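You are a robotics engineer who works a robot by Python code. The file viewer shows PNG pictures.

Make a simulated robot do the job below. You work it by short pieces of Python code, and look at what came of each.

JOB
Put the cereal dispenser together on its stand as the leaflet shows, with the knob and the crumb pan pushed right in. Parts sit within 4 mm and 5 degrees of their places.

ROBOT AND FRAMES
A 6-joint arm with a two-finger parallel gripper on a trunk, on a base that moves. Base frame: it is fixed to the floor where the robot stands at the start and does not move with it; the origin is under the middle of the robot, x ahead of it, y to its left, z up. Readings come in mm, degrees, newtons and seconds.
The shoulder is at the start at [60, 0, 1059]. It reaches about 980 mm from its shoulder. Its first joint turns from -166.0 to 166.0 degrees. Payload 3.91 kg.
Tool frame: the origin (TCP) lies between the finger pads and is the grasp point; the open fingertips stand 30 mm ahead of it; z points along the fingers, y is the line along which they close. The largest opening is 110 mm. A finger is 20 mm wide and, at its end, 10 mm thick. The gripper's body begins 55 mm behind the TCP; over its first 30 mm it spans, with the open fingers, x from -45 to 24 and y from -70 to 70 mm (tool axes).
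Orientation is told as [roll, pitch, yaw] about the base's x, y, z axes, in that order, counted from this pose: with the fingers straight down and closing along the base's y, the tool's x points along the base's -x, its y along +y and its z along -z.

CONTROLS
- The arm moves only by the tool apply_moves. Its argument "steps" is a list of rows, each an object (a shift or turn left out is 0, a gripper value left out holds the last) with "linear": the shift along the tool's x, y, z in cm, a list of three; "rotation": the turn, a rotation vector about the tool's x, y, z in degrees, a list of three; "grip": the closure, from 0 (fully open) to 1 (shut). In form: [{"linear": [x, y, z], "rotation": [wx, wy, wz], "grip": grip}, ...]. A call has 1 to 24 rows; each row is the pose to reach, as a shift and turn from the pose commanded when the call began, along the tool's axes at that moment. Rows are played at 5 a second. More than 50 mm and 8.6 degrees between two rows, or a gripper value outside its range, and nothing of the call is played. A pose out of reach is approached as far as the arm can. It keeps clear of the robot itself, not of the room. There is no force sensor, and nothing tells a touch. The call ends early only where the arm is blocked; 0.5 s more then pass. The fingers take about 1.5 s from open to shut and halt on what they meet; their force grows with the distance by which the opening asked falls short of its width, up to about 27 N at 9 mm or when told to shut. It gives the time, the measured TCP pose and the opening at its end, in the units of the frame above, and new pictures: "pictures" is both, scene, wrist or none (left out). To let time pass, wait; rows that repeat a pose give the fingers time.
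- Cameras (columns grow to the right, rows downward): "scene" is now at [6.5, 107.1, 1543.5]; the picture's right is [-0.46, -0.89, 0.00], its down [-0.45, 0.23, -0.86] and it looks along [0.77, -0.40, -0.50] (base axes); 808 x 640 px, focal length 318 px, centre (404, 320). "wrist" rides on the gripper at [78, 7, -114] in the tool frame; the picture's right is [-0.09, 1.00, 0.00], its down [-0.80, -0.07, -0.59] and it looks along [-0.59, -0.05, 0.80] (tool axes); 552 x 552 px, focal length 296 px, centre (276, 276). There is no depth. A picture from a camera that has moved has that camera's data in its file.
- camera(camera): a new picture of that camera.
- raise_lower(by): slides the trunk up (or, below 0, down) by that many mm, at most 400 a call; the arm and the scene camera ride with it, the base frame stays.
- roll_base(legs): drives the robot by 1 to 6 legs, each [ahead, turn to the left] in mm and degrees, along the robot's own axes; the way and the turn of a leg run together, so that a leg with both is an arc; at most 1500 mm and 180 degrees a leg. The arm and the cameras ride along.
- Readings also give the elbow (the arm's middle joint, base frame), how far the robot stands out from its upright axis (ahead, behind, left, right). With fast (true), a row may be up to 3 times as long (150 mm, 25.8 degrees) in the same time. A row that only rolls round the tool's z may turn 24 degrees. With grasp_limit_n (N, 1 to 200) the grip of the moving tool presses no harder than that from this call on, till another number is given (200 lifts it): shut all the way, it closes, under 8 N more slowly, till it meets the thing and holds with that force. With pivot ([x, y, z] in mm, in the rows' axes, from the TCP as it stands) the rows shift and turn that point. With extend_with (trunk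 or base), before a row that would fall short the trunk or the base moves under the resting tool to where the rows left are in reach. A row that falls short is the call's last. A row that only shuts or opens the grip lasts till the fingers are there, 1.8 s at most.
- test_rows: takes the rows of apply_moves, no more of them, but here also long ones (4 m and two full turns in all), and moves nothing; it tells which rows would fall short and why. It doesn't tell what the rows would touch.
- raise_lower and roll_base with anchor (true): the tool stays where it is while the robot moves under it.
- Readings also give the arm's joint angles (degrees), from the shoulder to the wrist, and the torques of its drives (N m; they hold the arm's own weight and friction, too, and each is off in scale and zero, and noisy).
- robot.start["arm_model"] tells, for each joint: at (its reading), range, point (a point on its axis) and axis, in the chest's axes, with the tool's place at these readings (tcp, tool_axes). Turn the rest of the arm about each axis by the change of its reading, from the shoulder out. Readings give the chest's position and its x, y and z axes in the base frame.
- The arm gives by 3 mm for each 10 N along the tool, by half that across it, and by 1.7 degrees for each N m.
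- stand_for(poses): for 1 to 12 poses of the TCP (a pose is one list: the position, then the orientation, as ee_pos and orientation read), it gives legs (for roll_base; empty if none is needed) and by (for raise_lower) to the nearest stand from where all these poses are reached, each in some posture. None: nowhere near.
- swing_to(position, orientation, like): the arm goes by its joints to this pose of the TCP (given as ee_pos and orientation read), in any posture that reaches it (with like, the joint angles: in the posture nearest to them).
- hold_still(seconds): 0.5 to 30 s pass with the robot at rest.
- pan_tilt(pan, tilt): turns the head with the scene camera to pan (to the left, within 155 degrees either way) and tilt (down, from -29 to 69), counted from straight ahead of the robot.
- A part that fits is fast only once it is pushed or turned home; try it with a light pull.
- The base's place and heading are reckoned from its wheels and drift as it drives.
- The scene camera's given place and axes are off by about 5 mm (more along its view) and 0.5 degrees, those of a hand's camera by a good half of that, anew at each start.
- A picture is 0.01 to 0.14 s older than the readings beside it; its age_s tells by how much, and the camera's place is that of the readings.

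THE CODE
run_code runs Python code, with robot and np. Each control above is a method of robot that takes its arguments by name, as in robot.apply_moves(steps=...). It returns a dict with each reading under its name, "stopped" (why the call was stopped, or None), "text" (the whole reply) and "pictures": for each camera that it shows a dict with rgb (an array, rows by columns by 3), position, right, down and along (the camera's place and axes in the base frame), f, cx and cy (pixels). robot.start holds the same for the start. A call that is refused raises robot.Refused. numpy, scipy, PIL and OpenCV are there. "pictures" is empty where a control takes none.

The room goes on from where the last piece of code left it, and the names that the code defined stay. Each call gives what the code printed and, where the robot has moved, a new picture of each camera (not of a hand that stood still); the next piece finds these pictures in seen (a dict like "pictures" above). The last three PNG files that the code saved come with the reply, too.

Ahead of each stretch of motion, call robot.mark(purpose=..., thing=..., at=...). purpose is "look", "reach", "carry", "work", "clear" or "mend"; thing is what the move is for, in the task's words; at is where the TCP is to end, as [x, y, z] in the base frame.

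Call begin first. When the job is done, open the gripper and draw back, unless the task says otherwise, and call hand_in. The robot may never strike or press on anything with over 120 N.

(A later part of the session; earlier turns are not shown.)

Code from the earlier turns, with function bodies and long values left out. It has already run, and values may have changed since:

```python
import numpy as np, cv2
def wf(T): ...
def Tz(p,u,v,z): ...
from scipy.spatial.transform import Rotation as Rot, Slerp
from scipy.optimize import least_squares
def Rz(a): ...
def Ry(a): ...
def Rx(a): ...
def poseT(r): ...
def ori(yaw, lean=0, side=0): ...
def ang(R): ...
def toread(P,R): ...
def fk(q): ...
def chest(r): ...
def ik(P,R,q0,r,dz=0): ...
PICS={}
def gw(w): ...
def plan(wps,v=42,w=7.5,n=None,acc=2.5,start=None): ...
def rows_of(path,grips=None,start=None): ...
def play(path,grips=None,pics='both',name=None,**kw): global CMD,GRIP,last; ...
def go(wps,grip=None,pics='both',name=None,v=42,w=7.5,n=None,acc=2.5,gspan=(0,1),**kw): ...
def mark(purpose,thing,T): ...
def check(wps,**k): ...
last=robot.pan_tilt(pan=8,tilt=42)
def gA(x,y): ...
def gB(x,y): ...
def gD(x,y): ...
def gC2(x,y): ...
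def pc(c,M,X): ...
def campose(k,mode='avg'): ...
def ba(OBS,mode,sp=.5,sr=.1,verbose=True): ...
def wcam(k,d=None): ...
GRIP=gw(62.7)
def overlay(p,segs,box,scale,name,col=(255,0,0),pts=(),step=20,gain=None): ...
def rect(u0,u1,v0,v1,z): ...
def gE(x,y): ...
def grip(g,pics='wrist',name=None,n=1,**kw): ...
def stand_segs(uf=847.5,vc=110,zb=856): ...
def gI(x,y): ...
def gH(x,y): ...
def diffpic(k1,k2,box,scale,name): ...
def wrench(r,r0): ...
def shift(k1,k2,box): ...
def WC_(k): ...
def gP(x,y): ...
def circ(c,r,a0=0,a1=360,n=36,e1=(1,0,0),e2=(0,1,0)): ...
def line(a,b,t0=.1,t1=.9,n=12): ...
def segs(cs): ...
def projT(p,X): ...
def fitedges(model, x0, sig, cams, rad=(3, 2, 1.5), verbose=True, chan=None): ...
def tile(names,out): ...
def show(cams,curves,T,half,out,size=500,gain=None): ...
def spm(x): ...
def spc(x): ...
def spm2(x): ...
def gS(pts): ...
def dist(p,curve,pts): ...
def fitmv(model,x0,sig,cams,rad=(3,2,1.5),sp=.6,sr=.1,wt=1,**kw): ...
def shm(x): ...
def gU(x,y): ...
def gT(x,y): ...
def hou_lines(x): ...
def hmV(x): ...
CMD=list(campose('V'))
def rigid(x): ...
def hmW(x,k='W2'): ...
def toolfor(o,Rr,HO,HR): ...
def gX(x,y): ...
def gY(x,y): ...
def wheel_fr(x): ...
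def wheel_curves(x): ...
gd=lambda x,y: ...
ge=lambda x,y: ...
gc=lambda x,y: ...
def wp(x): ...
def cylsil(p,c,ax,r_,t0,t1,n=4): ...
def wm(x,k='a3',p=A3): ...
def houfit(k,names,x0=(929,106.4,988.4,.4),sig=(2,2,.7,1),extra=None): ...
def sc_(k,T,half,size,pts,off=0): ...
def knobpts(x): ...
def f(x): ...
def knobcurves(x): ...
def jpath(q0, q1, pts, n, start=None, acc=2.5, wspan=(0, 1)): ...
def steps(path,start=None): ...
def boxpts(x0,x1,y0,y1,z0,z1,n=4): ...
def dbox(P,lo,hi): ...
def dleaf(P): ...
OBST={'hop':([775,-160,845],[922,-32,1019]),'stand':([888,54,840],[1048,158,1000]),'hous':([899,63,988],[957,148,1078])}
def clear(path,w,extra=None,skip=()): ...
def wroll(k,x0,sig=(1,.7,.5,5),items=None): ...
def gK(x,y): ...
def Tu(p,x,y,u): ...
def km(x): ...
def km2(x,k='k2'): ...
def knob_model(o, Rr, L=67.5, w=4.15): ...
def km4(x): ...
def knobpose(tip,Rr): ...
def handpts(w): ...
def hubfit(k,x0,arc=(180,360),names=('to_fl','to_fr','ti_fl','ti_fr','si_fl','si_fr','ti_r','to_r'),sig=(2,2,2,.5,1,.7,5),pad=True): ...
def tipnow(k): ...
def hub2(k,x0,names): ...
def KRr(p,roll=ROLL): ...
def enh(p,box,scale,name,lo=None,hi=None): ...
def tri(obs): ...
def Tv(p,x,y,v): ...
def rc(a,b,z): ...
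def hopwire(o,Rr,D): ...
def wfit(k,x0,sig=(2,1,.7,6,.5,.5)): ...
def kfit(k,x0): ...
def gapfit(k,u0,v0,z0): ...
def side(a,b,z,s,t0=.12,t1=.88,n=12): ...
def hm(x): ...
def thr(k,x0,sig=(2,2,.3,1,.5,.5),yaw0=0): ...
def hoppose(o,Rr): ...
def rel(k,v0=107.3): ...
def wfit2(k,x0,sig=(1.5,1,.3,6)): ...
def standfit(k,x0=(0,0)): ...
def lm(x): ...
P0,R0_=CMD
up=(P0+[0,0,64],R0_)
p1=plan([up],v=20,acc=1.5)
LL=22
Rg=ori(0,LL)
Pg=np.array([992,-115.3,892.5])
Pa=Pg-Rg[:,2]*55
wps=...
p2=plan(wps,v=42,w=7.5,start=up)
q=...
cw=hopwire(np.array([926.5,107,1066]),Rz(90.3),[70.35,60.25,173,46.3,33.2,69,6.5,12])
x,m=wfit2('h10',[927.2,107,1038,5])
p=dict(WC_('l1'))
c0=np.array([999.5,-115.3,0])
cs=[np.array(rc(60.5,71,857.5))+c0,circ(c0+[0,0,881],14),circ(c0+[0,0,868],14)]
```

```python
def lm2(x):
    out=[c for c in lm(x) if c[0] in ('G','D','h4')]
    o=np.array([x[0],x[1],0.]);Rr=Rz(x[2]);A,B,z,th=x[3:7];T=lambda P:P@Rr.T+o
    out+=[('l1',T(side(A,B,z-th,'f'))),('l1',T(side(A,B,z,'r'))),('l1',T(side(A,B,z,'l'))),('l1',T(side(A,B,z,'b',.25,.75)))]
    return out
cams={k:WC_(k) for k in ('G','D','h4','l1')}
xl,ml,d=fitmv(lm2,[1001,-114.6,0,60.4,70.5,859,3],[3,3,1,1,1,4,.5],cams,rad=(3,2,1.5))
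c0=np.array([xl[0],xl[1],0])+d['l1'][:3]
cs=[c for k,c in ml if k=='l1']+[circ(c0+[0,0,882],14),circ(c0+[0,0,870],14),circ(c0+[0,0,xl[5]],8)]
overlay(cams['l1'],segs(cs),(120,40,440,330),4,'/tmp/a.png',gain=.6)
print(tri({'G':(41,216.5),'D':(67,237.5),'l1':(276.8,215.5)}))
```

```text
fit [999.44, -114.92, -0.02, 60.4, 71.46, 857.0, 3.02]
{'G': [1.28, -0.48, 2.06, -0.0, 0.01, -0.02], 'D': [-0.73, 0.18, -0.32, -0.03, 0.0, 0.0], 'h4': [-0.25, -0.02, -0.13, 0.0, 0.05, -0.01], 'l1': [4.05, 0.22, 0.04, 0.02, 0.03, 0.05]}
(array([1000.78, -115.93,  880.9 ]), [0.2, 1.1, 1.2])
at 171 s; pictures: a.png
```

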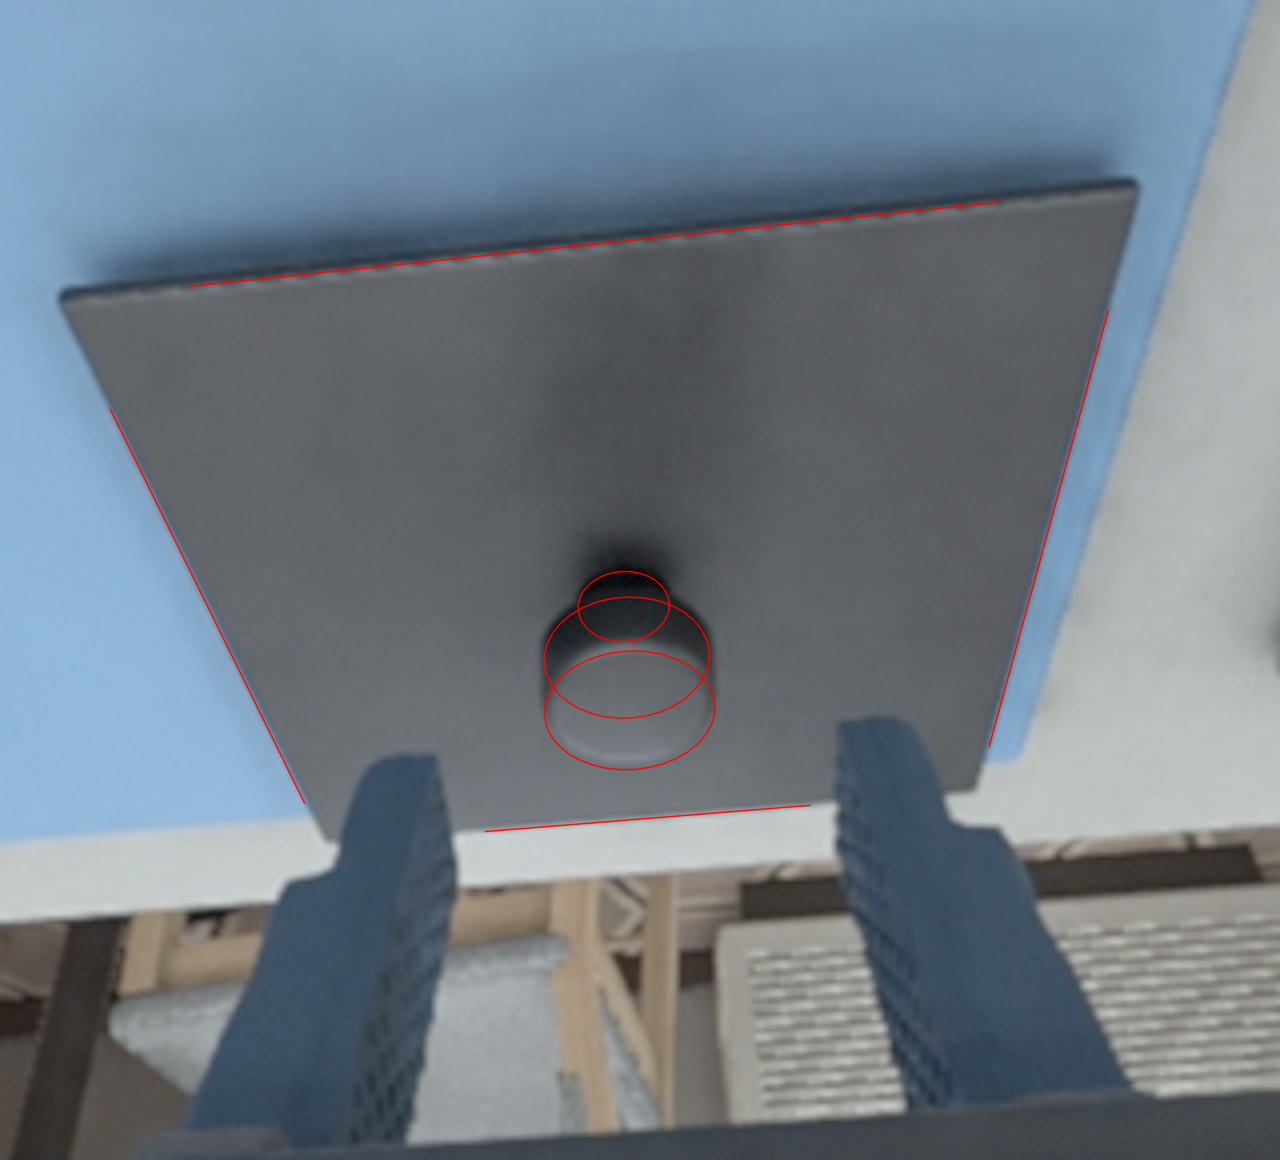

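```python
p=WC_('l1');obs=np.array([[135.9,115.3],[404.3,87.5],[363.8,237.5],[201.8,250.3]])
def cor(x): return np.array([[-x[4],-x[5],0],[-x[4],x[5],0],[x[4],x[5],0],[x[4],-x[5],0]])@Rz(x[3]).T+x[:3]
for A,B in ((60.25,70.35),(61,71.1),(62,72)):
    o=least_squares(lambda x:(projT(p,cor(np.r_[x,A,B]))-obs).ravel(),[1001,-115,858,0]);print(A,B,o.x,o.fun.round(1))
for z in (856,858,860):
    print(z,[Tz(WC_(k),x,y,z)[:2].round(1).tolist() for k,x,y in [('l1',135.9,115.3),('l1',404.3,87.5),('l1',363.8,237.5),('l1',201.8,250.3),('k15',397,174),('k15',395,58.5),('k15',519.5,53),('D',37.5,281.3),('D',149.5,138),('G',148.5,111.5)]])
```

```text
60.25 70.35 [1001.45 -114.32  857.92    0.  ] [ 0.  -0.   0.   0.  -0.1 -0.1  0.1  0.2]
61 71.1 [1003.09 -114.37  856.16    0.  ] [ 0.  -0.1 -0.  -0.  -0.1 -0.   0.1  0.2]
62 72 [1005.16 -114.44  853.98   -0.  ] [ 0.1 -0.2 -0.1 -0.1 -0.3  0.2  0.3  0.4]
856 [[942.2, -185.6], [942.2, -43.2], [1064.3, -43.1], [1063.9, -185.6], [941.3, -45.0], [1062.7, -46.4], [1062.7, -188.0], [939.4, -46.2], [1060.0, -187.5], [1060.1, -186.8]]
858 [[941.2, -184.6], [941.1, -44.0], [1061.8, -43.9], [1061.4, -184.6], [940.9, -44.0], [1061.5, -45.5], [1061.6, -186.2], [941.0, -48.4], [1060.5, -188.3], [1060.6, -187.5]]
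860 [[940.1, -183.7], [940.1, -44.8], [1059.2, -44.7], [1058.8, -183.7], [940.5, -43.1], [1060.4, -44.5], [1060.5, -184.4], [942.7, -50.5], [1061.0, -189.1], [1061.0, -188.2]]
at 171 s; pictures: none, as the robot has not moved
```

```python
Pg=np.array([992.8,-115.4,893.])
go([(Pg,Rg)],grip=gw(42),v=18,acc=1.8,pics='wrist',name='l2')
grip(1.0,'wrist','l3')
diffpic('l2','l3',(60,40,500,380),2.6,'/tmp/a.png')
```

```text
t 172.3 P [ 995.65 -114.5   891.2 ] ang [-0.15 22.2   0.  ] err [ 2.85  0.9  -1.8 ] [-0.   -0.2  -0.15] w 41.7 q [-2.7, 48.4, 0.0, 82.5, 0.0, 26.8, 0.4] tq [-0.21, -26.66, 0.28, -7.61, 0.03, -0.51, 0.02]
t 173.0 P [ 993.88 -114.57  893.4 ] ang [-0.05 22.3   0.2 ] err [1.08 0.83 0.4 ] [ 0.19 -0.3   0.03] w 28.7 q [-2.7, 48.3, 0.0, 82.6, 0.0, 26.8, 0.4] tq [0.02, -24.71, 0.34, -7.01, 0.04, -0.28, -0.02]
at 173 s; pictures: scene, wrist, a.png
```

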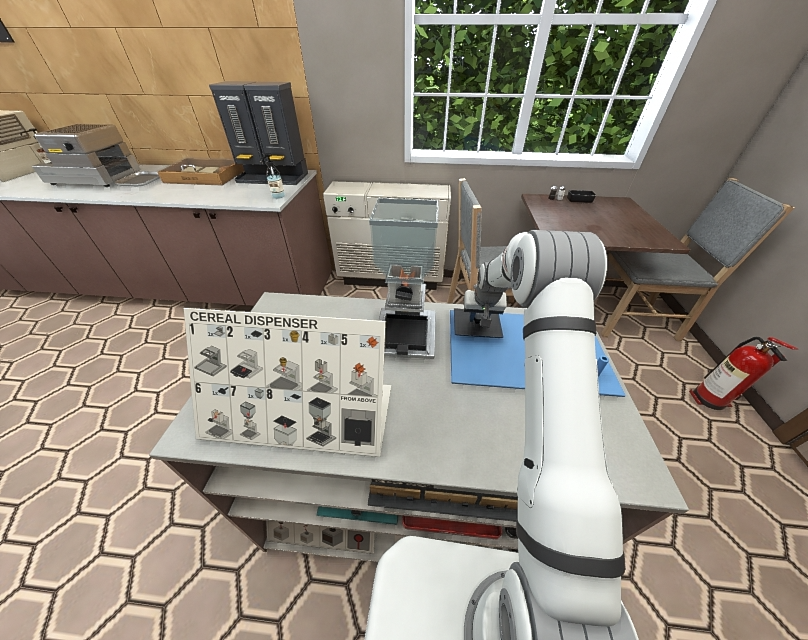

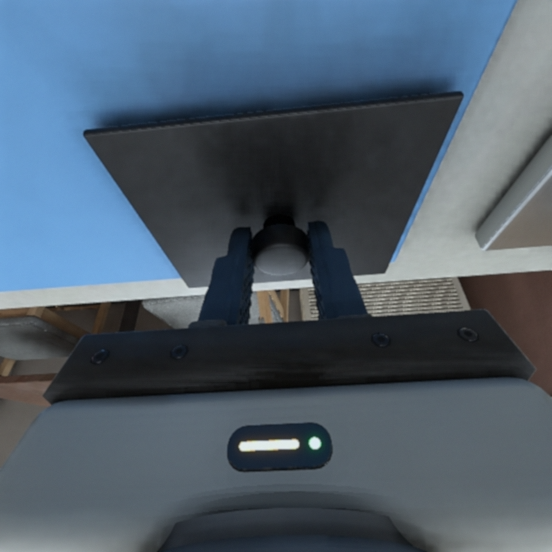

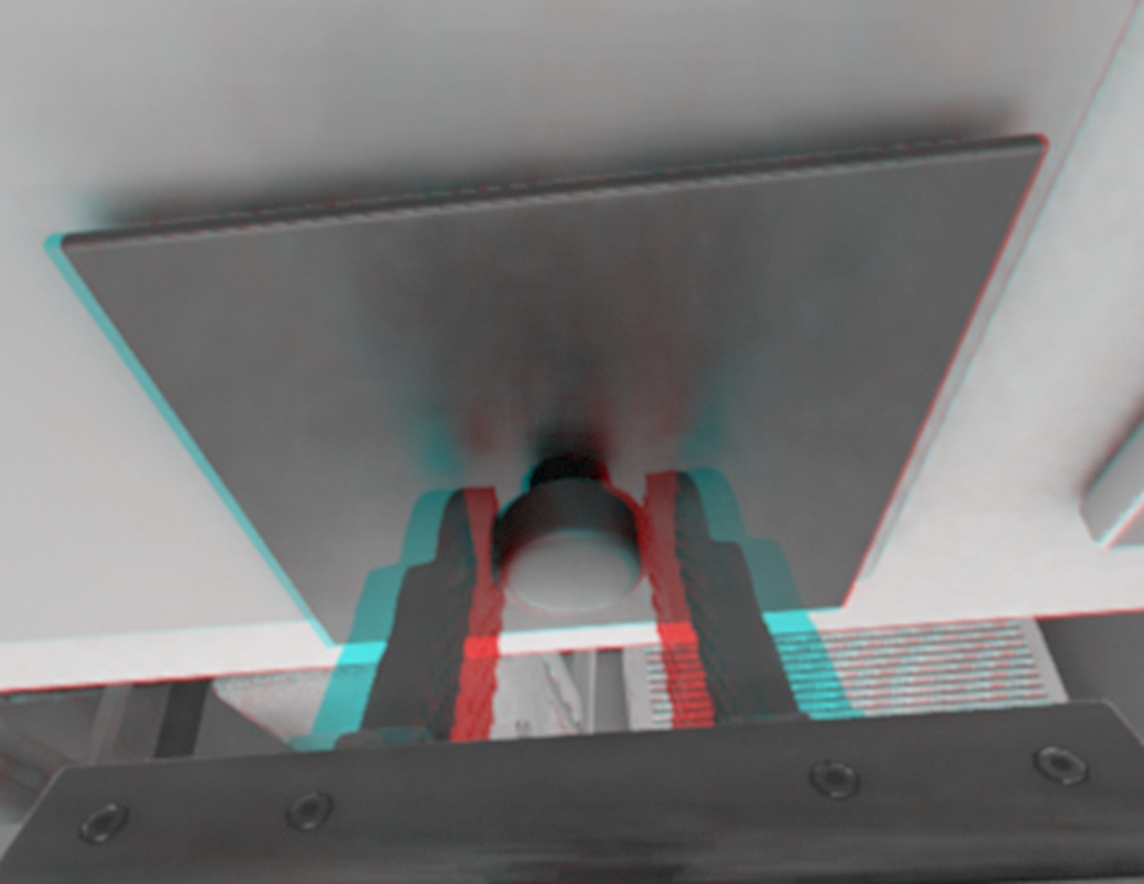

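```python
LA,LB=60.25,70.35
def lidR(x): return Rz(x[3])@Ry(x[4])@Rx(x[5])
def lidfit(k,x0,sig=(3,3,3,2,2,2),rad=(3,2,1.5)):
    p=WC_(k)
    def m(x):
        T=lambda P:P@lidR(x).T+x[:3]
        return [(k,T(side(LA,LB,-3,'f',.05,.95,20))),(k,T(side(LA,LB,0,'r',.05,.95,16))),(k,T(side(LA,LB,0,'l',.05,.95,16))),(k,T(side(LA,LB,0,'b',.02,.1,4))),(k,T(side(LA,LB,0,'b',.42,.58,5))),(k,T(side(LA,LB,0,'b',.87,.98,4)))]
    x=fitedges(m,x0,sig,{k:p},rad=rad);return x,m(x)
x2,m2=lidfit('l2',[1001.4,-114.3,858,0,0,0])
x3,m3=lidfit('l3',[1001.4,-115.3,858,0,0,0])
overlay(WC_('l3'),segs([c for _,c in m3]),(60,60,500,320),3.2,'/tmp/a.png',gain=.6)
P3,R3=campose('l3');LO=R3.T@(x3[:3]-P3);LR=R3.T@lidR(x3);print(LO,LR)
def lidpose(o,Rr): return toolfor(o,Rr,LO,LR)
LPTS=boxpts(-61,61,-71,71,-12,0,11)@LR.T+LO
tg=lidpose([926,106.3,1266],Rz(.3));print(tg[0],ang(tg[1]))
wps=[(np.array([985,-116,960.]),Rg),(np.array([945,-110,1180.]),Rg),(np.array([925,-62,1296.]),tg[1]),(np.array([919,20,1314.]),tg[1]),tg]
pth=plan(wps,v=38,w=7);print(len(pth),steps(pth).max(0));print(clear(pth,28,LPTS).round(0).T)
check(wps,v=38,w=7)
```

```text
fit [1001.72, -115.63, 858.15, -0.01, 0.13, 0.0] med res 0.07 n 58 / 65
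fit [1001.85, -114.52, 858.79, 0.13, 0.08, 0.06] med res 0.11 n 65 / 65
[ 6.65 -0.07 34.95] [[-0.92  0.   -0.38]
 [ 0.    1.    0.  ]
 [ 0.38  0.   -0.92]]
[ 918.85  106.28 1300.85] [ 0.09 22.36  0.13]
19 [36.    0.13]
[[255. 255. 254. 247. 244. 246. 248. 250. 245. 244. 245. 247. 247. 238. 231. 226. 222. 219. 217.]
 [  7.  28.  62.  98. 133. 169. 204. 239. 275. 310. 344. 377. 404. 415. 421. 420. 416. 410. 408.]
 [ 95.  93.  88.  88.  87.  87.  77.  75.  74.  70.  61.  46.  25.  21.  27.  26.  22.  16.  14.]
 [ 98.  99.  99.  99.  98.  99. 109. 128. 153. 180. 207. 233. 254. 262. 267. 266. 262. 256. 254.]
 [117. 117. 117. 113. 108. 107. 106. 105. 111. 126. 144. 164. 180. 184. 189. 188. 184. 178. 176.]]
[[ 992.07 -115.52  900.16   -2.61   47.44   83.2    -0.12   27.34    0.23    0.  ]
 [ 989.75 -115.8   921.63   -2.58   45.36   83.43   -0.09   29.2     0.18    0.  ]
 [ 985.6  -116.    955.58   -2.56   42.18   83.53   -0.07   32.28    0.15    0.  ]
 [ 980.35 -115.88  991.19   -2.58   38.97   83.35   -0.07   35.67    0.16    0.  ]
 [ 974.27 -115.47 1026.66   -2.62   35.91   82.85   -0.09   39.22    0.21    0.  ]
 [ 967.66 -114.76 1062.04   -2.68   33.07   81.97   -0.12   42.95    0.29    0.  ]
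 [ 960.76 -113.73 1097.36   -2.79   30.48   80.63   -0.17   46.88    0.41    0.  ]
 [ 953.83 -112.38 1132.65   -2.92   28.21   78.75   -0.22   51.03    0.56    0.  ]
 [ 947.16 -110.67 1167.99   -3.1    26.33   76.23   -0.29   55.43    0.75    0.  ]
 [ 941.07 -106.97 1203.23   -3.46   24.9    73.02   -0.4    60.01    1.11    0.  ]
 [ 935.52  -97.78 1237.56   -4.38   24.01   69.12   -0.73   64.72    2.05    0.  ]
 [ 930.14  -83.61 1270.17   -5.83   23.64   64.65   -1.24   69.48    3.49    0.  ]
 [ 924.78  -60.65 1296.77   -8.19   23.74   60.37   -2.1    73.61    5.81    0.  ]
 [ 921.14  -26.81 1308.19  -11.67   24.38   57.58   -3.43   75.93    9.28    0.  ]
 [ 919.19    8.69 1313.57  -15.25   25.6    54.8    -4.79   77.73   12.79    0.  ]
 [ 918.93   44.65 1313.09  -18.76   27.37   52.07   -6.09   79.02   16.21    0.  ]
 [ 918.87   78.5  1308.38  -21.95   29.28   49.71   -7.26   79.82   19.32    0.  ]
 [ 918.85   99.42 1303.05  -23.86   30.55   48.48   -7.95   80.04   21.21    0.  ]
 [ 918.85  106.28 1300.85  -24.47   30.97   48.13   -8.17   80.05   21.83    0.  ]]
at 173 s; pictures: a.png
```

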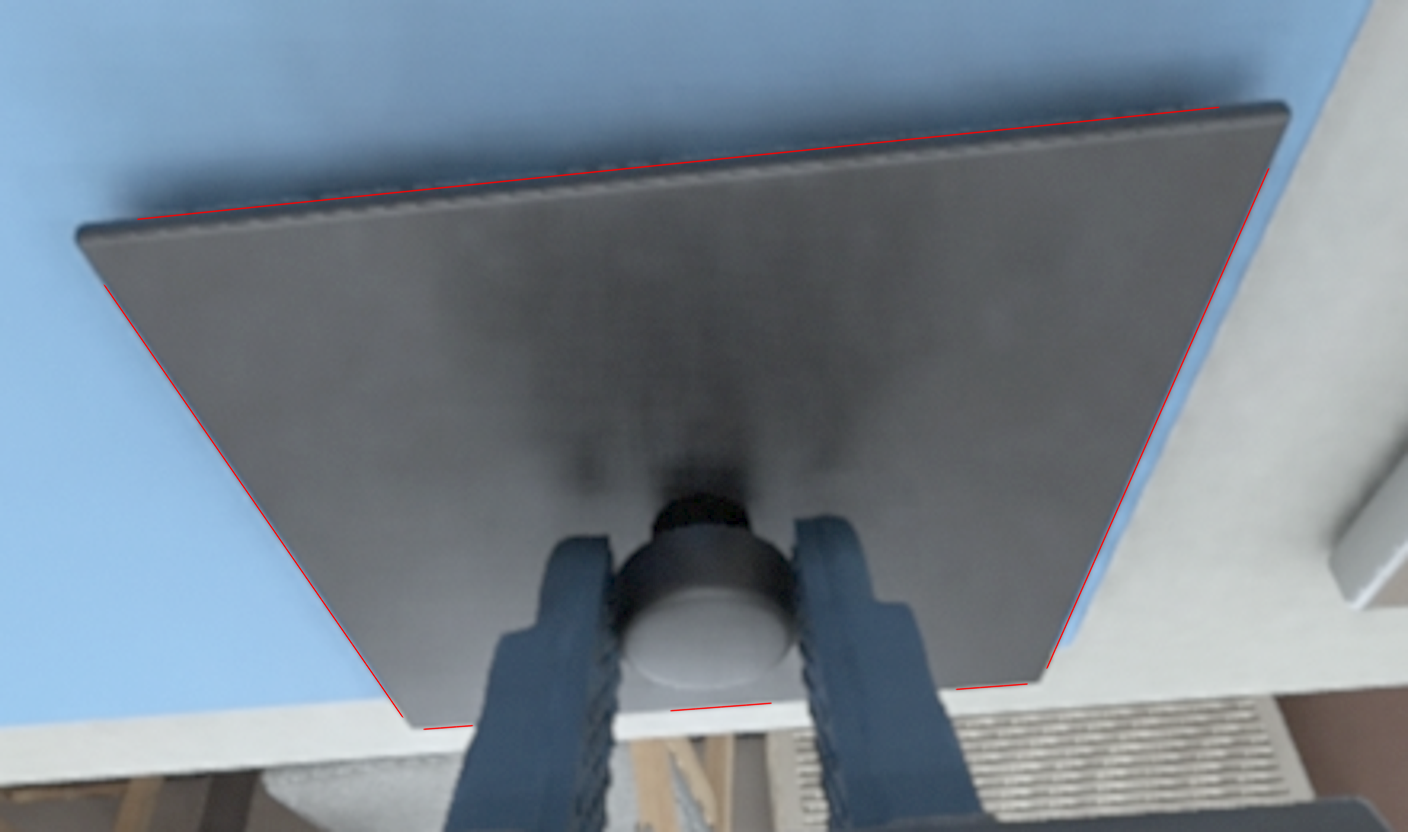

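```python
wps=[(np.array([985,-116,960.]),Rg),(np.array([945,-114,1185.]),Rg),(np.array([925,-78,1302.]),tg[1]),(np.array([919,10,1318.]),tg[1]),tg]
pth=plan(wps,v=38,w=7);print(len(pth),clear(pth,28,LPTS)[:,2].round(0))
mark('carry','lid',lidpose([926.5,106.5,1242],Rz(.3))[0])
go(wps,v=38,w=7,pics='both',name='l4')
P,R=campose('l4');o=P+R@LO;e=Rot.from_matrix(R@LR).as_euler('ZYX',degrees=True);print(o,e)
x4,m4=lidfit('l4',list(o)+list(e))
cw=hopwire(np.array([926.5,107,1066]),Rz(90.3),[70.35,60.25,173,46.3,33.2,69,6.5,12])
overlay(WC_('l4'),segs([c for _,c in m4]+cw[:3]),(60,20,500,320),3.2,'/tmp/a.png',gain=.8)
enh(PICS['l4']['wrist'],(60,20,500,220),3.6,'/tmp/b.png')
```

```text
19 [94. 93. 88. 88. 88. 85. 78. 78. 77. 75. 67. 55. 35. 28. 31. 29. 23. 16. 14.]
t 177.3 P [ 920.61  108.51 1300.3 ] ang [-0.05 22.3   0.3 ] err [ 1.76  2.24 -0.55] [ 0.16  0.06 -0.07] w 28.7 q [-24.5, 31.9, 0.0, 46.5, -8.2, 80.9, 22.0] tq [0.26, -23.44, 0.82, -9.19, -0.18, -0.52, -0.03]
[ 927.6   109.06 1265.71] [0.15 0.09 0.1 ]
fit [927.42, 109.18, 1265.9, 0.1, -0.01, -0.05] med res 0.19 n 63 / 65
at 177 s; pictures: scene, wrist, a.png, b.png
```

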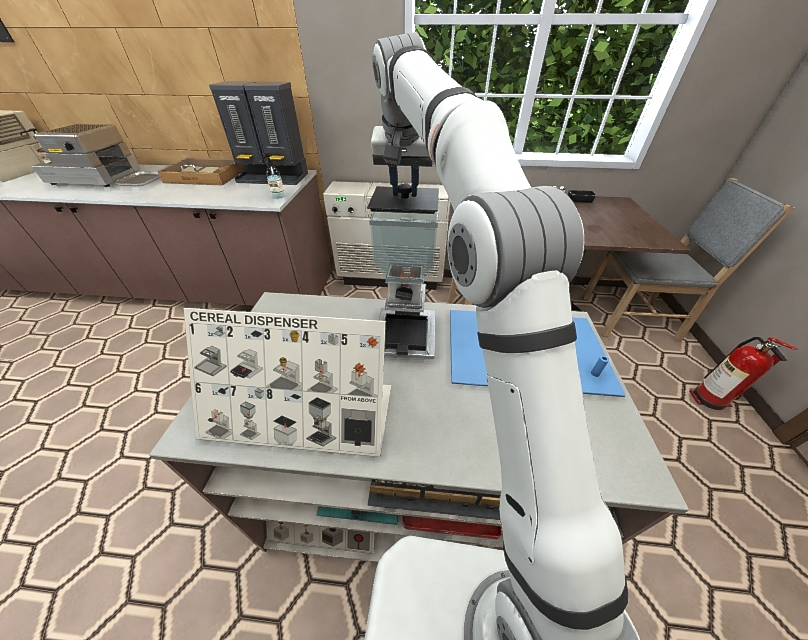

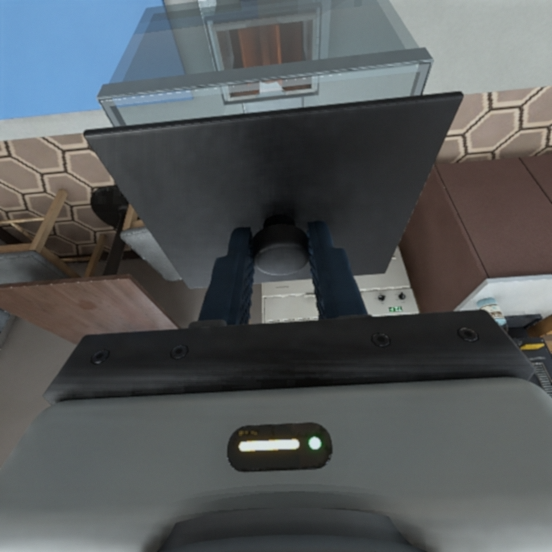

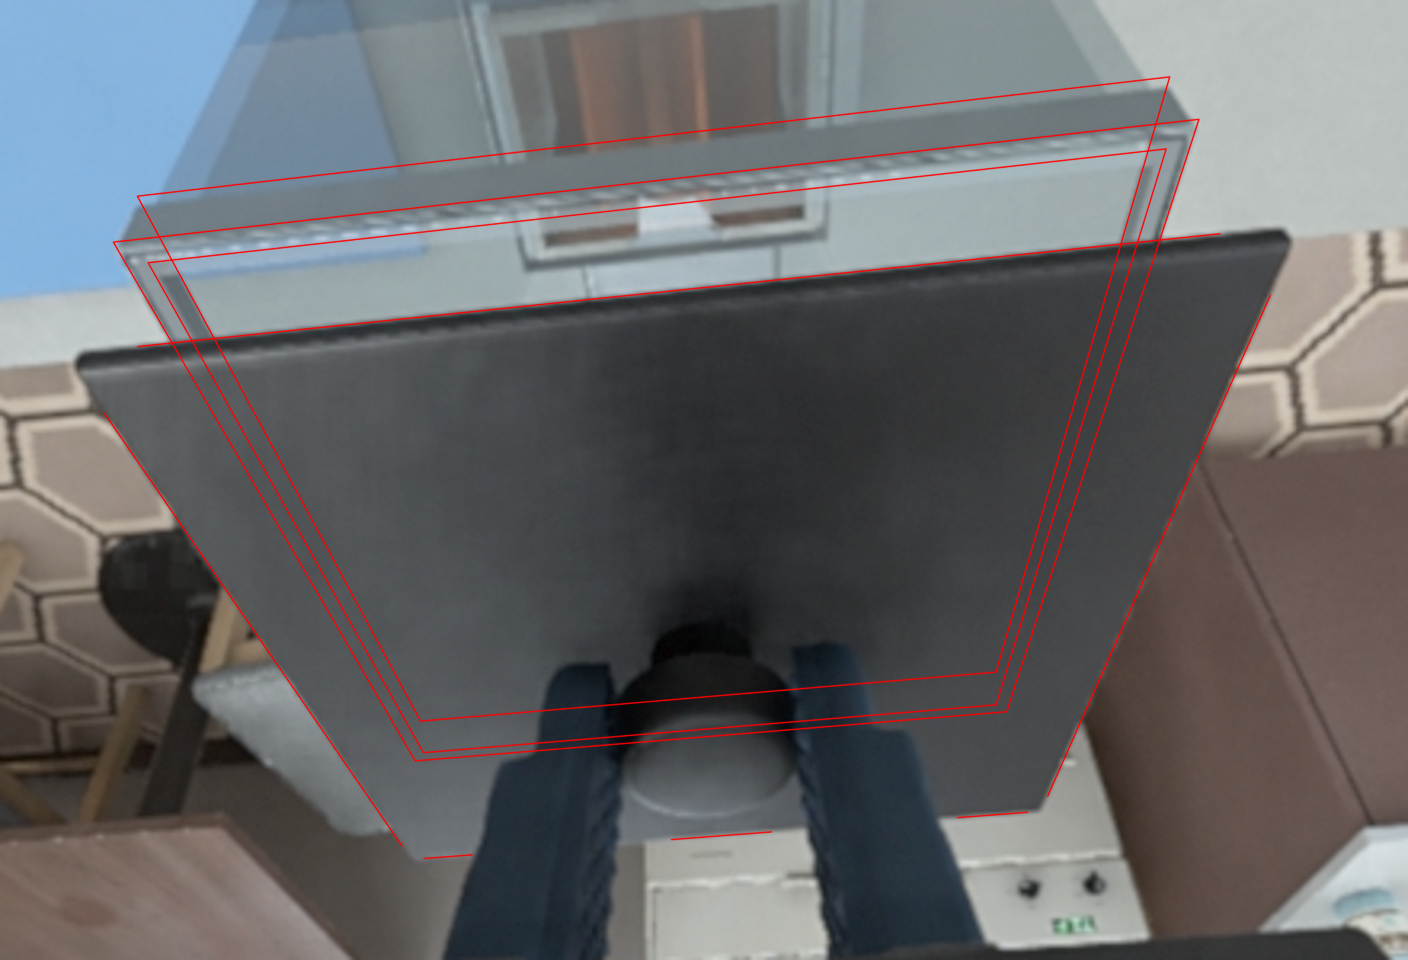

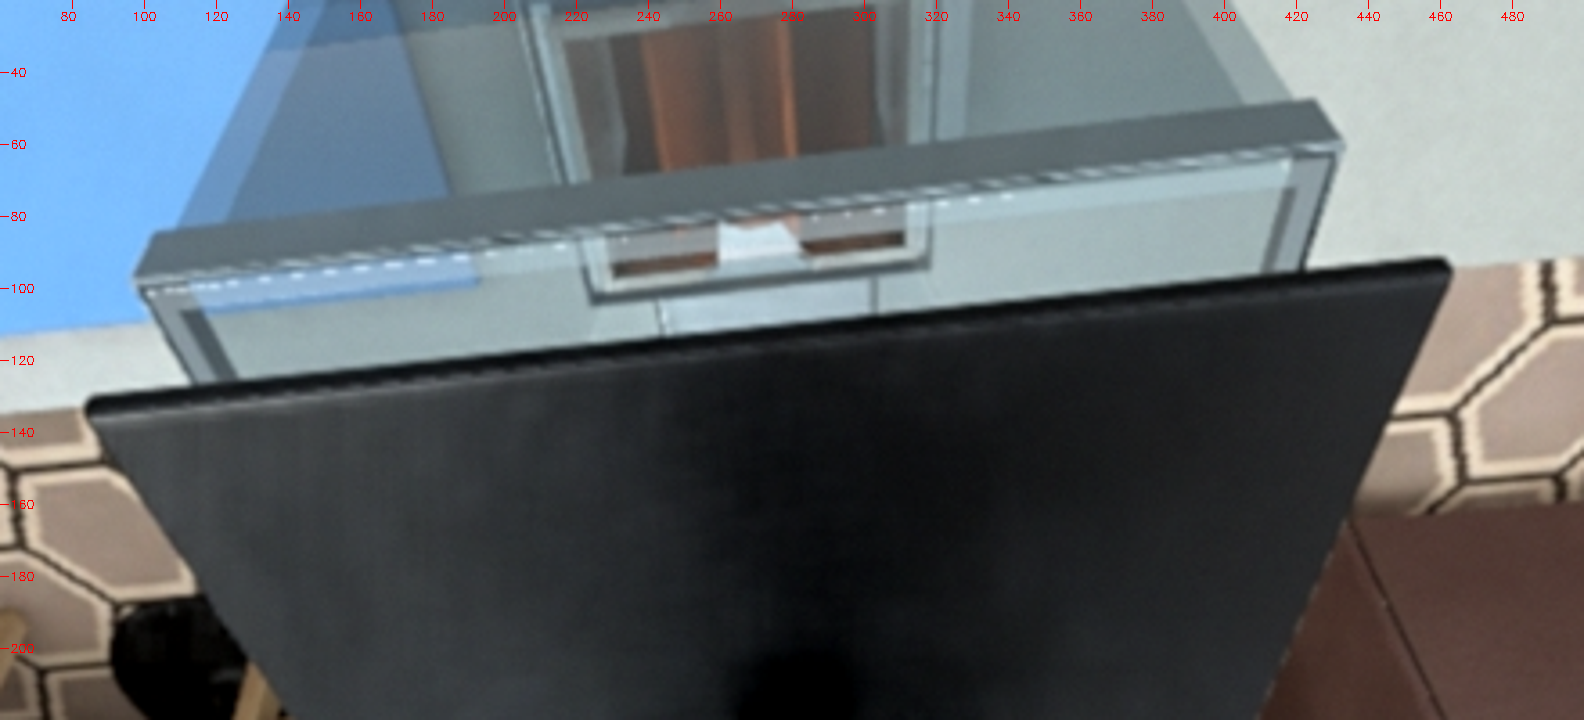

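```python
def rimfit(k,x0,sig=(3,3,1.5,1)):
    p=WC_(k)
    def m(x):
        T=lambda P:P@Rz(x[3]).T+x[:3]
        return [(k,T(side(LA,LB,-12,'f',.03,.97,20))),(k,T(side(LA,LB,0,'r',.01,.1,5))),(k,T(side(LA,LB,0,'l',.01,.1,5))),(k,T(line([-LA,-LB,-11],[-LA,-LB,-1],0,1,5))),(k,T(line([-LA,LB,-11],[-LA,LB,-1],0,1,5)))]
    x=fitedges(m,x0,sig,{k:p},rad=(2.5,2,1.5));return x,m(x)
p=WC_('l4');obs=np.array([[96.8,97],[433.5,60],[102,84.3],[425,47.3]])
for B in (70.35,70.8):
    o=least_squares(lambda x:(projT(p,np.array([[-LA,-B,0],[-LA,B,0],[-LA,-B,-x[4]],[-LA,B,-x[4]]])@Rz(x[3]).T+x[:3])-obs).ravel(),[927,107,1239,0,12]);print(B,o.x,o.fun.round(1))
xr,mr=rimfit('l4',[928.8,107,1238.8,.3])
print([Tz(p,x,y,1077.7).round(1).tolist() for x,y in [(230,97.3),(311,88.3)]],[Tz(p,x,y,1239).round(1).tolist() for x,y in obs[:2]])
pp=WC_('h10');print([Tz(pp,x,y,1239).round(1).tolist() for x,y in [(14,109.3),(129,324),(291,312.5)]])
print(x4)
```

```text
70.35 [ 927.26  106.74 1238.84    0.21   10.72] [-0.7  0.1 -0.2 -0.4  0.8 -0.1  0.2  0.4]
70.8 [ 927.65  106.7  1237.98    0.21   10.79] [-0.7  0.1 -0.2 -0.4  0.8 -0.1  0.2  0.4]
fit [928.9, 106.69, 1239.13, 0.09] med res 0.07 n 11 / 40
[[954.3, 68.7, 1077.7], [953.8, 146.0, 1077.7]] [[867.2, 36.6, 1239.0], [866.8, 176.9, 1239.0]]
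[[986.8, 37.3, 1239.0], [986.4, 178.1, 1239.0], [865.6, 177.2, 1239.0]]
[ 927.42  109.18 1265.9     0.1    -0.01   -0.05]
at 177 s; pictures: none, as the robot has not moved
```

```python
go([lidpose([926.2,106.2,1253.5],Rz(.35))],n=4,acc=1.5,pics='wrist',name='l5')
def rimfit(k,x0,sig=(3,3,1.5,1)):
    p=WC_(k)
    def m(x):
        T=lambda P:P@Rz(x[3]).T+x[:3]
        return [(k,T(side(LA,LB,-10.7,'f',.03,.97,20))),(k,T(line([-LA,-LB,-10],[-LA,-LB,-1],0,1,6))),(k,T(line([-LA,LB,-10],[-LA,LB,-1],0,1,6)))]
    x=fitedges(m,x0,sig,{k:p},rad=(3,2,1.5));return x,m(x)
def lrel(k):
    P,R=campose(k);o=P+R@LO;e=Rot.from_matrix(R@LR).as_euler('ZYX',degrees=True);print('hand',o,e)
    x,m=lidfit(k,list(o)+list(e));xr,mr=rimfit(k,[927.3,106.8,1238.8,.2]);print('d',xr[:3]-x[:3],xr[:3]-o)
    overlay(WC_(k),segs([c for _,c in m+mr])[::2],(60,40,500,200),3.6,'/tmp/a.png',gain=.8);enh(PICS[k]['wrist'],(60,40,500,200),3.6,'/tmp/b.png')
print(rimfit('l4',[927.3,106.8,1238.8,.2])[0])
lrel('l5')
```

```text
t 178.5 P [ 921.11  107.94 1288.1 ] ang [-0.15 22.2   0.1 ] err [ 2.06  1.78 -0.25] [-0.03  0.16 -0.3 ] w 28.7 q [-24.5, 30.8, 0.0, 50.3, -8.3, 78.3, 22.4] tq [0.06, -23.84, 0.83, -9.54, -0.13, -0.45, 0.08]
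fit [927.31, 106.84, 1238.44, 0.32] med res 0.11 n 32 / 32
[ 927.31  106.84 1238.44    0.32]
hand [ 927.61  108.21 1253.6 ] [0.07 0.19 0.04]
fit [927.46, 108.34, 1253.79, -0.03, 0.06, -0.17] med res 0.12 n 65 / 65
fit [928.49, 106.4, 1238.94, 0.19] med res 0.13 n 32 / 32
d [  1.03  -1.94 -14.84] [  0.88  -1.81 -14.65]
at 179 s; pictures: scene, wrist, a.png, b.png
```

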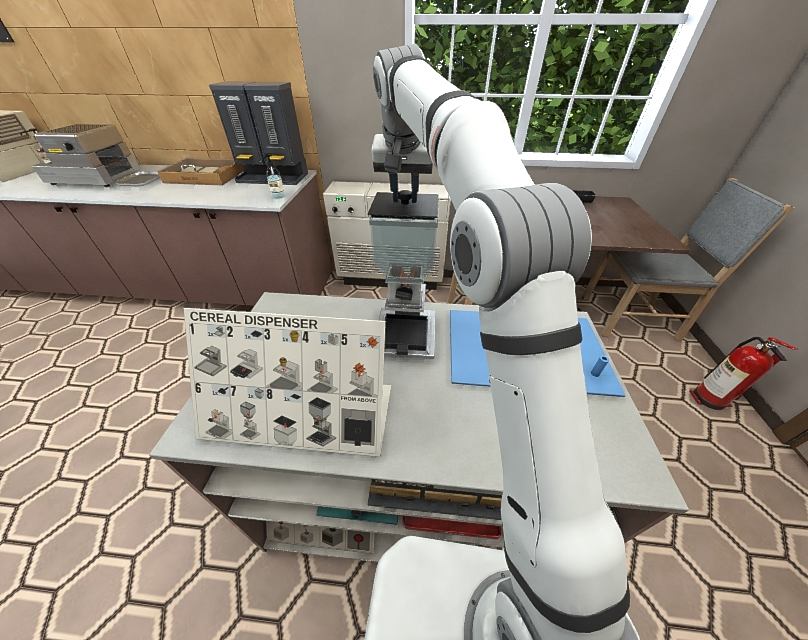

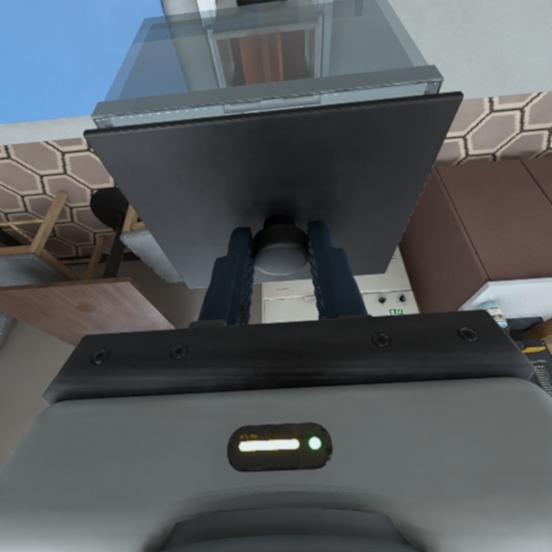

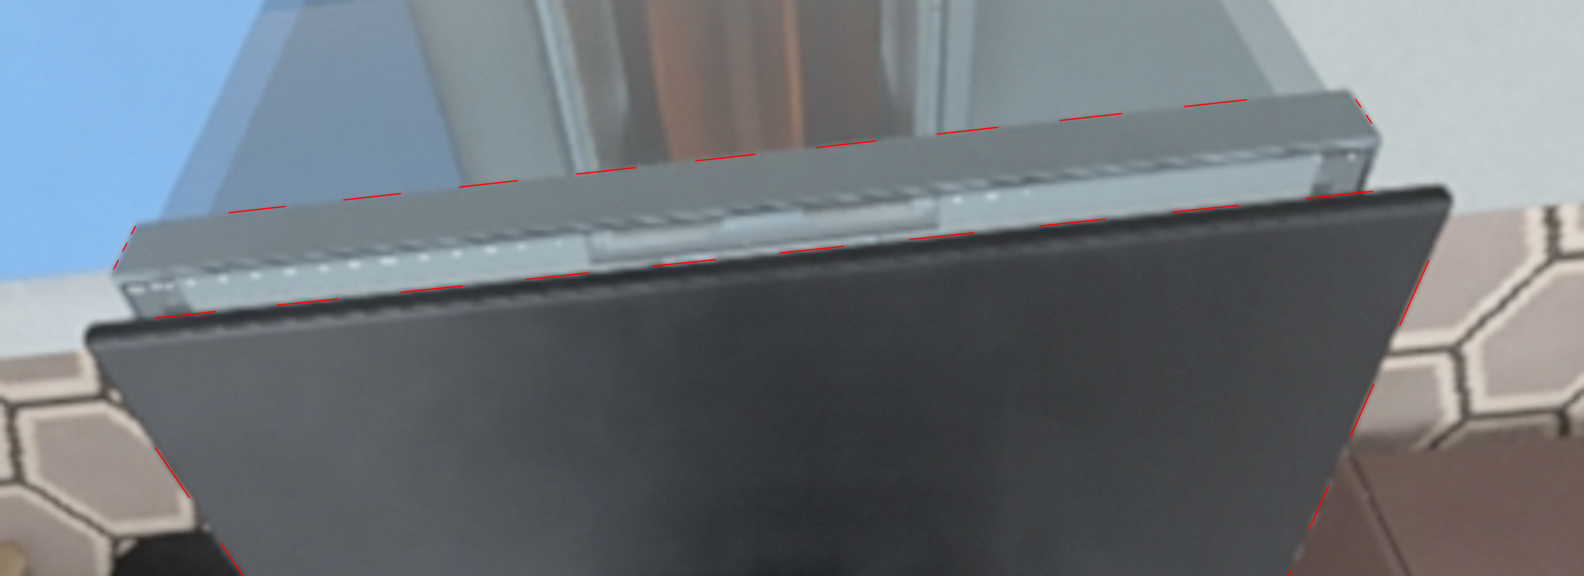

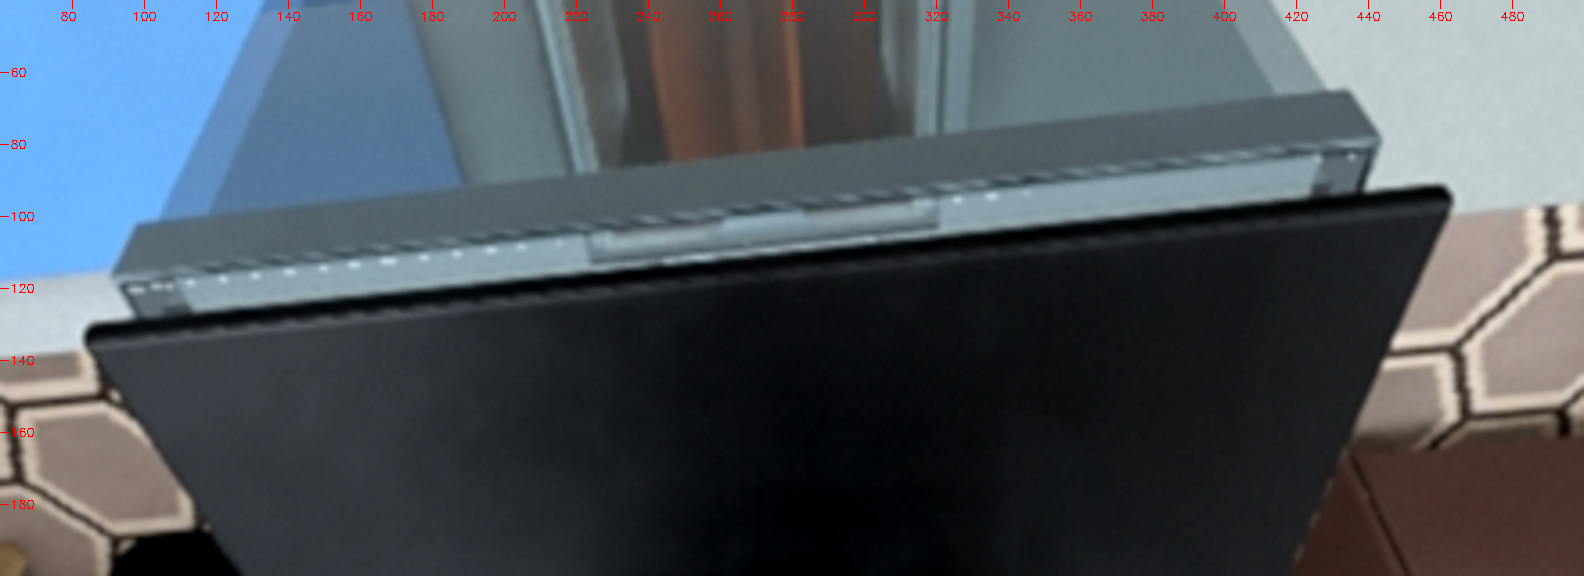

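```python
go([lidpose([926.9,104.7,1251.5],Rz(.5))],n=2,acc=.5,pics='wrist',name='l6')
lrel('l6');print(wrench(PICS['l6']['r'],PICS['l5']['r']))
```

```text
t 179.4 P [ 919.69  106.83 1287.  ] ang [ 0.35 22.2   0.2 ] err [-0.06  2.18  0.65] [0.06 0.16 0.09] w 28.7 q [-24.2, 30.6, 0.0, 51.1, -8.0, 77.5, 21.7] tq [-0.19, -23.14, 0.48, -9.02, -0.12, -0.53, 0.04]
hand [ 927.26  106.79 1251.31] [0.62 0.16 0.06]
fit [927.06, 106.86, 1251.47, 0.6, 0.06, -0.02] med res 0.19 n 64 / 65
fit [927.58, 106.94, 1239.21, 0.27] med res 0.1 n 32 / 32
d [  0.51   0.08 -12.26] [  0.31   0.15 -12.09]
('F', [-0.3, -0.4, 1.2], 'M', [0.05, 0.1, -0.02])
at 179 s; pictures: scene, wrist, a.png, b.png
```

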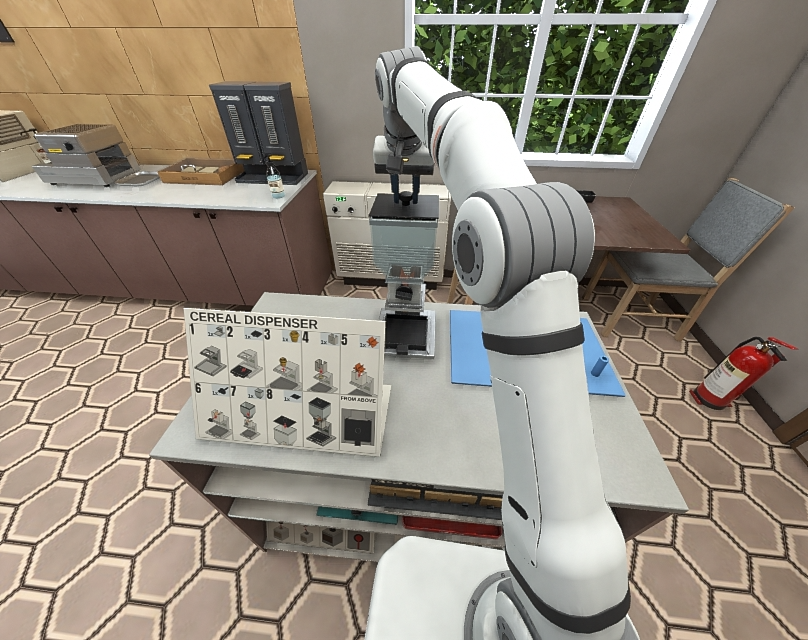

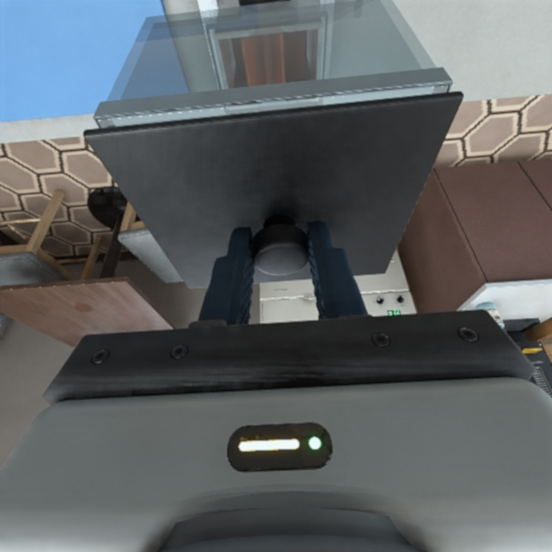

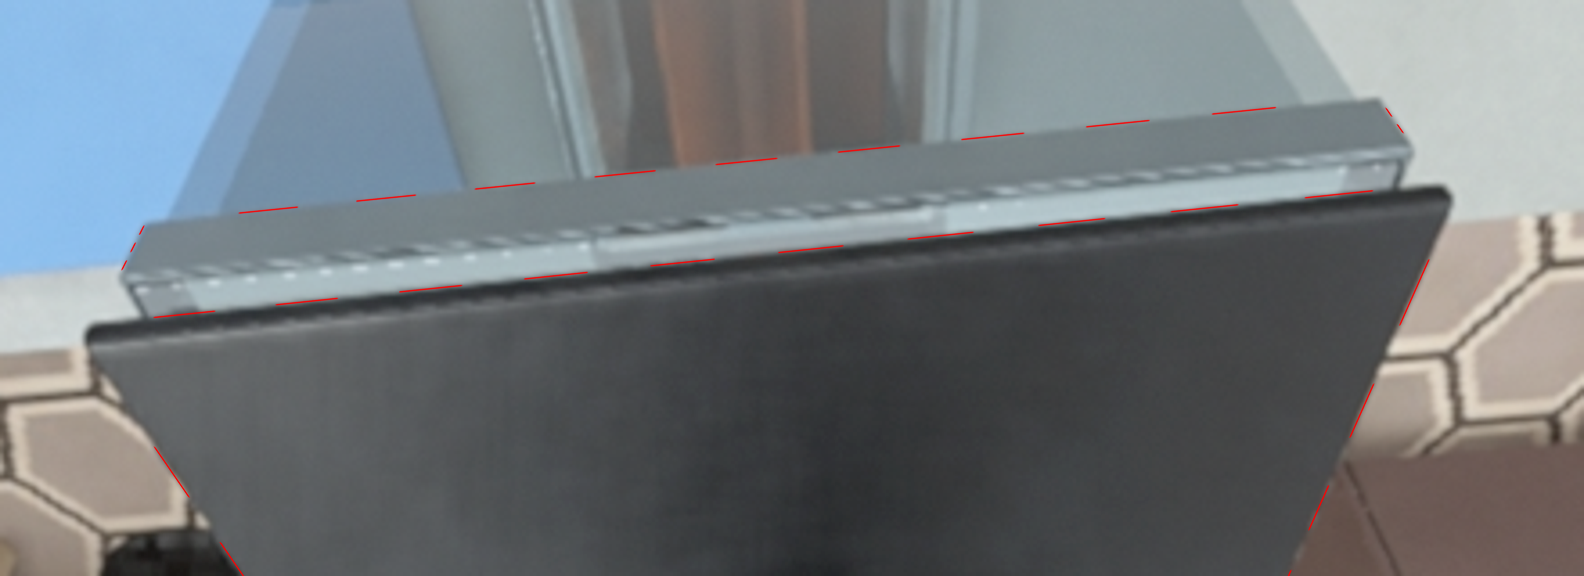

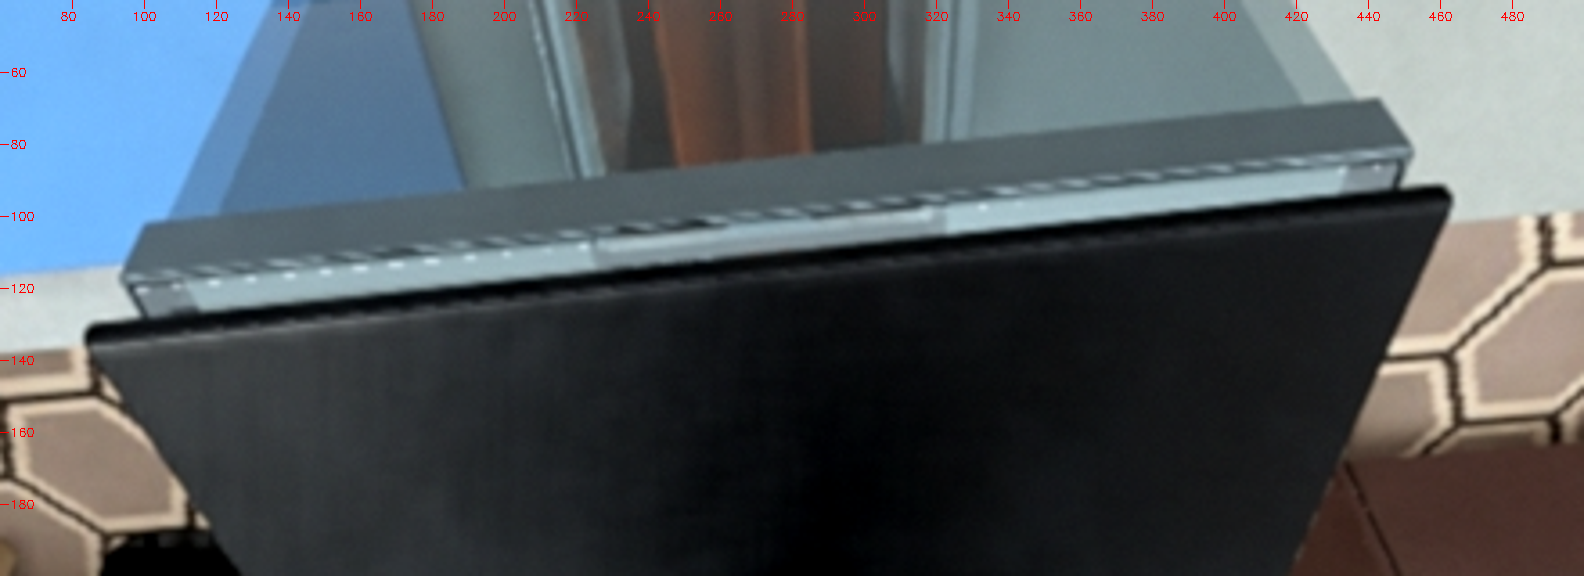

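```python
go([lidpose([927.1,105.0,1241.3],Rz(.35))],n=6,acc=1.2,pics='wrist',name='l7')
lrel('l7');print(wrench(PICS['l7']['r'],PICS['l6']['r']))
```

```text
t 180.7 P [ 921.66  105.7  1278.9 ] ang [ 0.25 22.3   0.1 ] err [1.71 0.73 2.75] [-0.03  0.06  0.1 ] w 28.7 q [-24.2, 30.4, 0.0, 52.6, -8.1, 76.2, 21.9] tq [-0.3, -19.97, 0.6, -7.02, -0.27, -0.41, 0.04]
hand [ 928.56  106.22 1244.11] [ 0.53  0.02 -0.01]
fit [928.22, 106.32, 1244.32, 0.48, -0.04, -0.23] med res 0.27 n 64 / 65
fit [928.41, 106.18, 1238.99, 0.49] med res 0.09 n 32 / 32
d [ 0.19 -0.14 -5.33] [-0.15 -0.04 -5.12]
('F', [-0.7, -0.5, 4.7], 'M', [0.25, 0.17, 0.1])
at 181 s; pictures: scene, wrist, a.png, b.png
```

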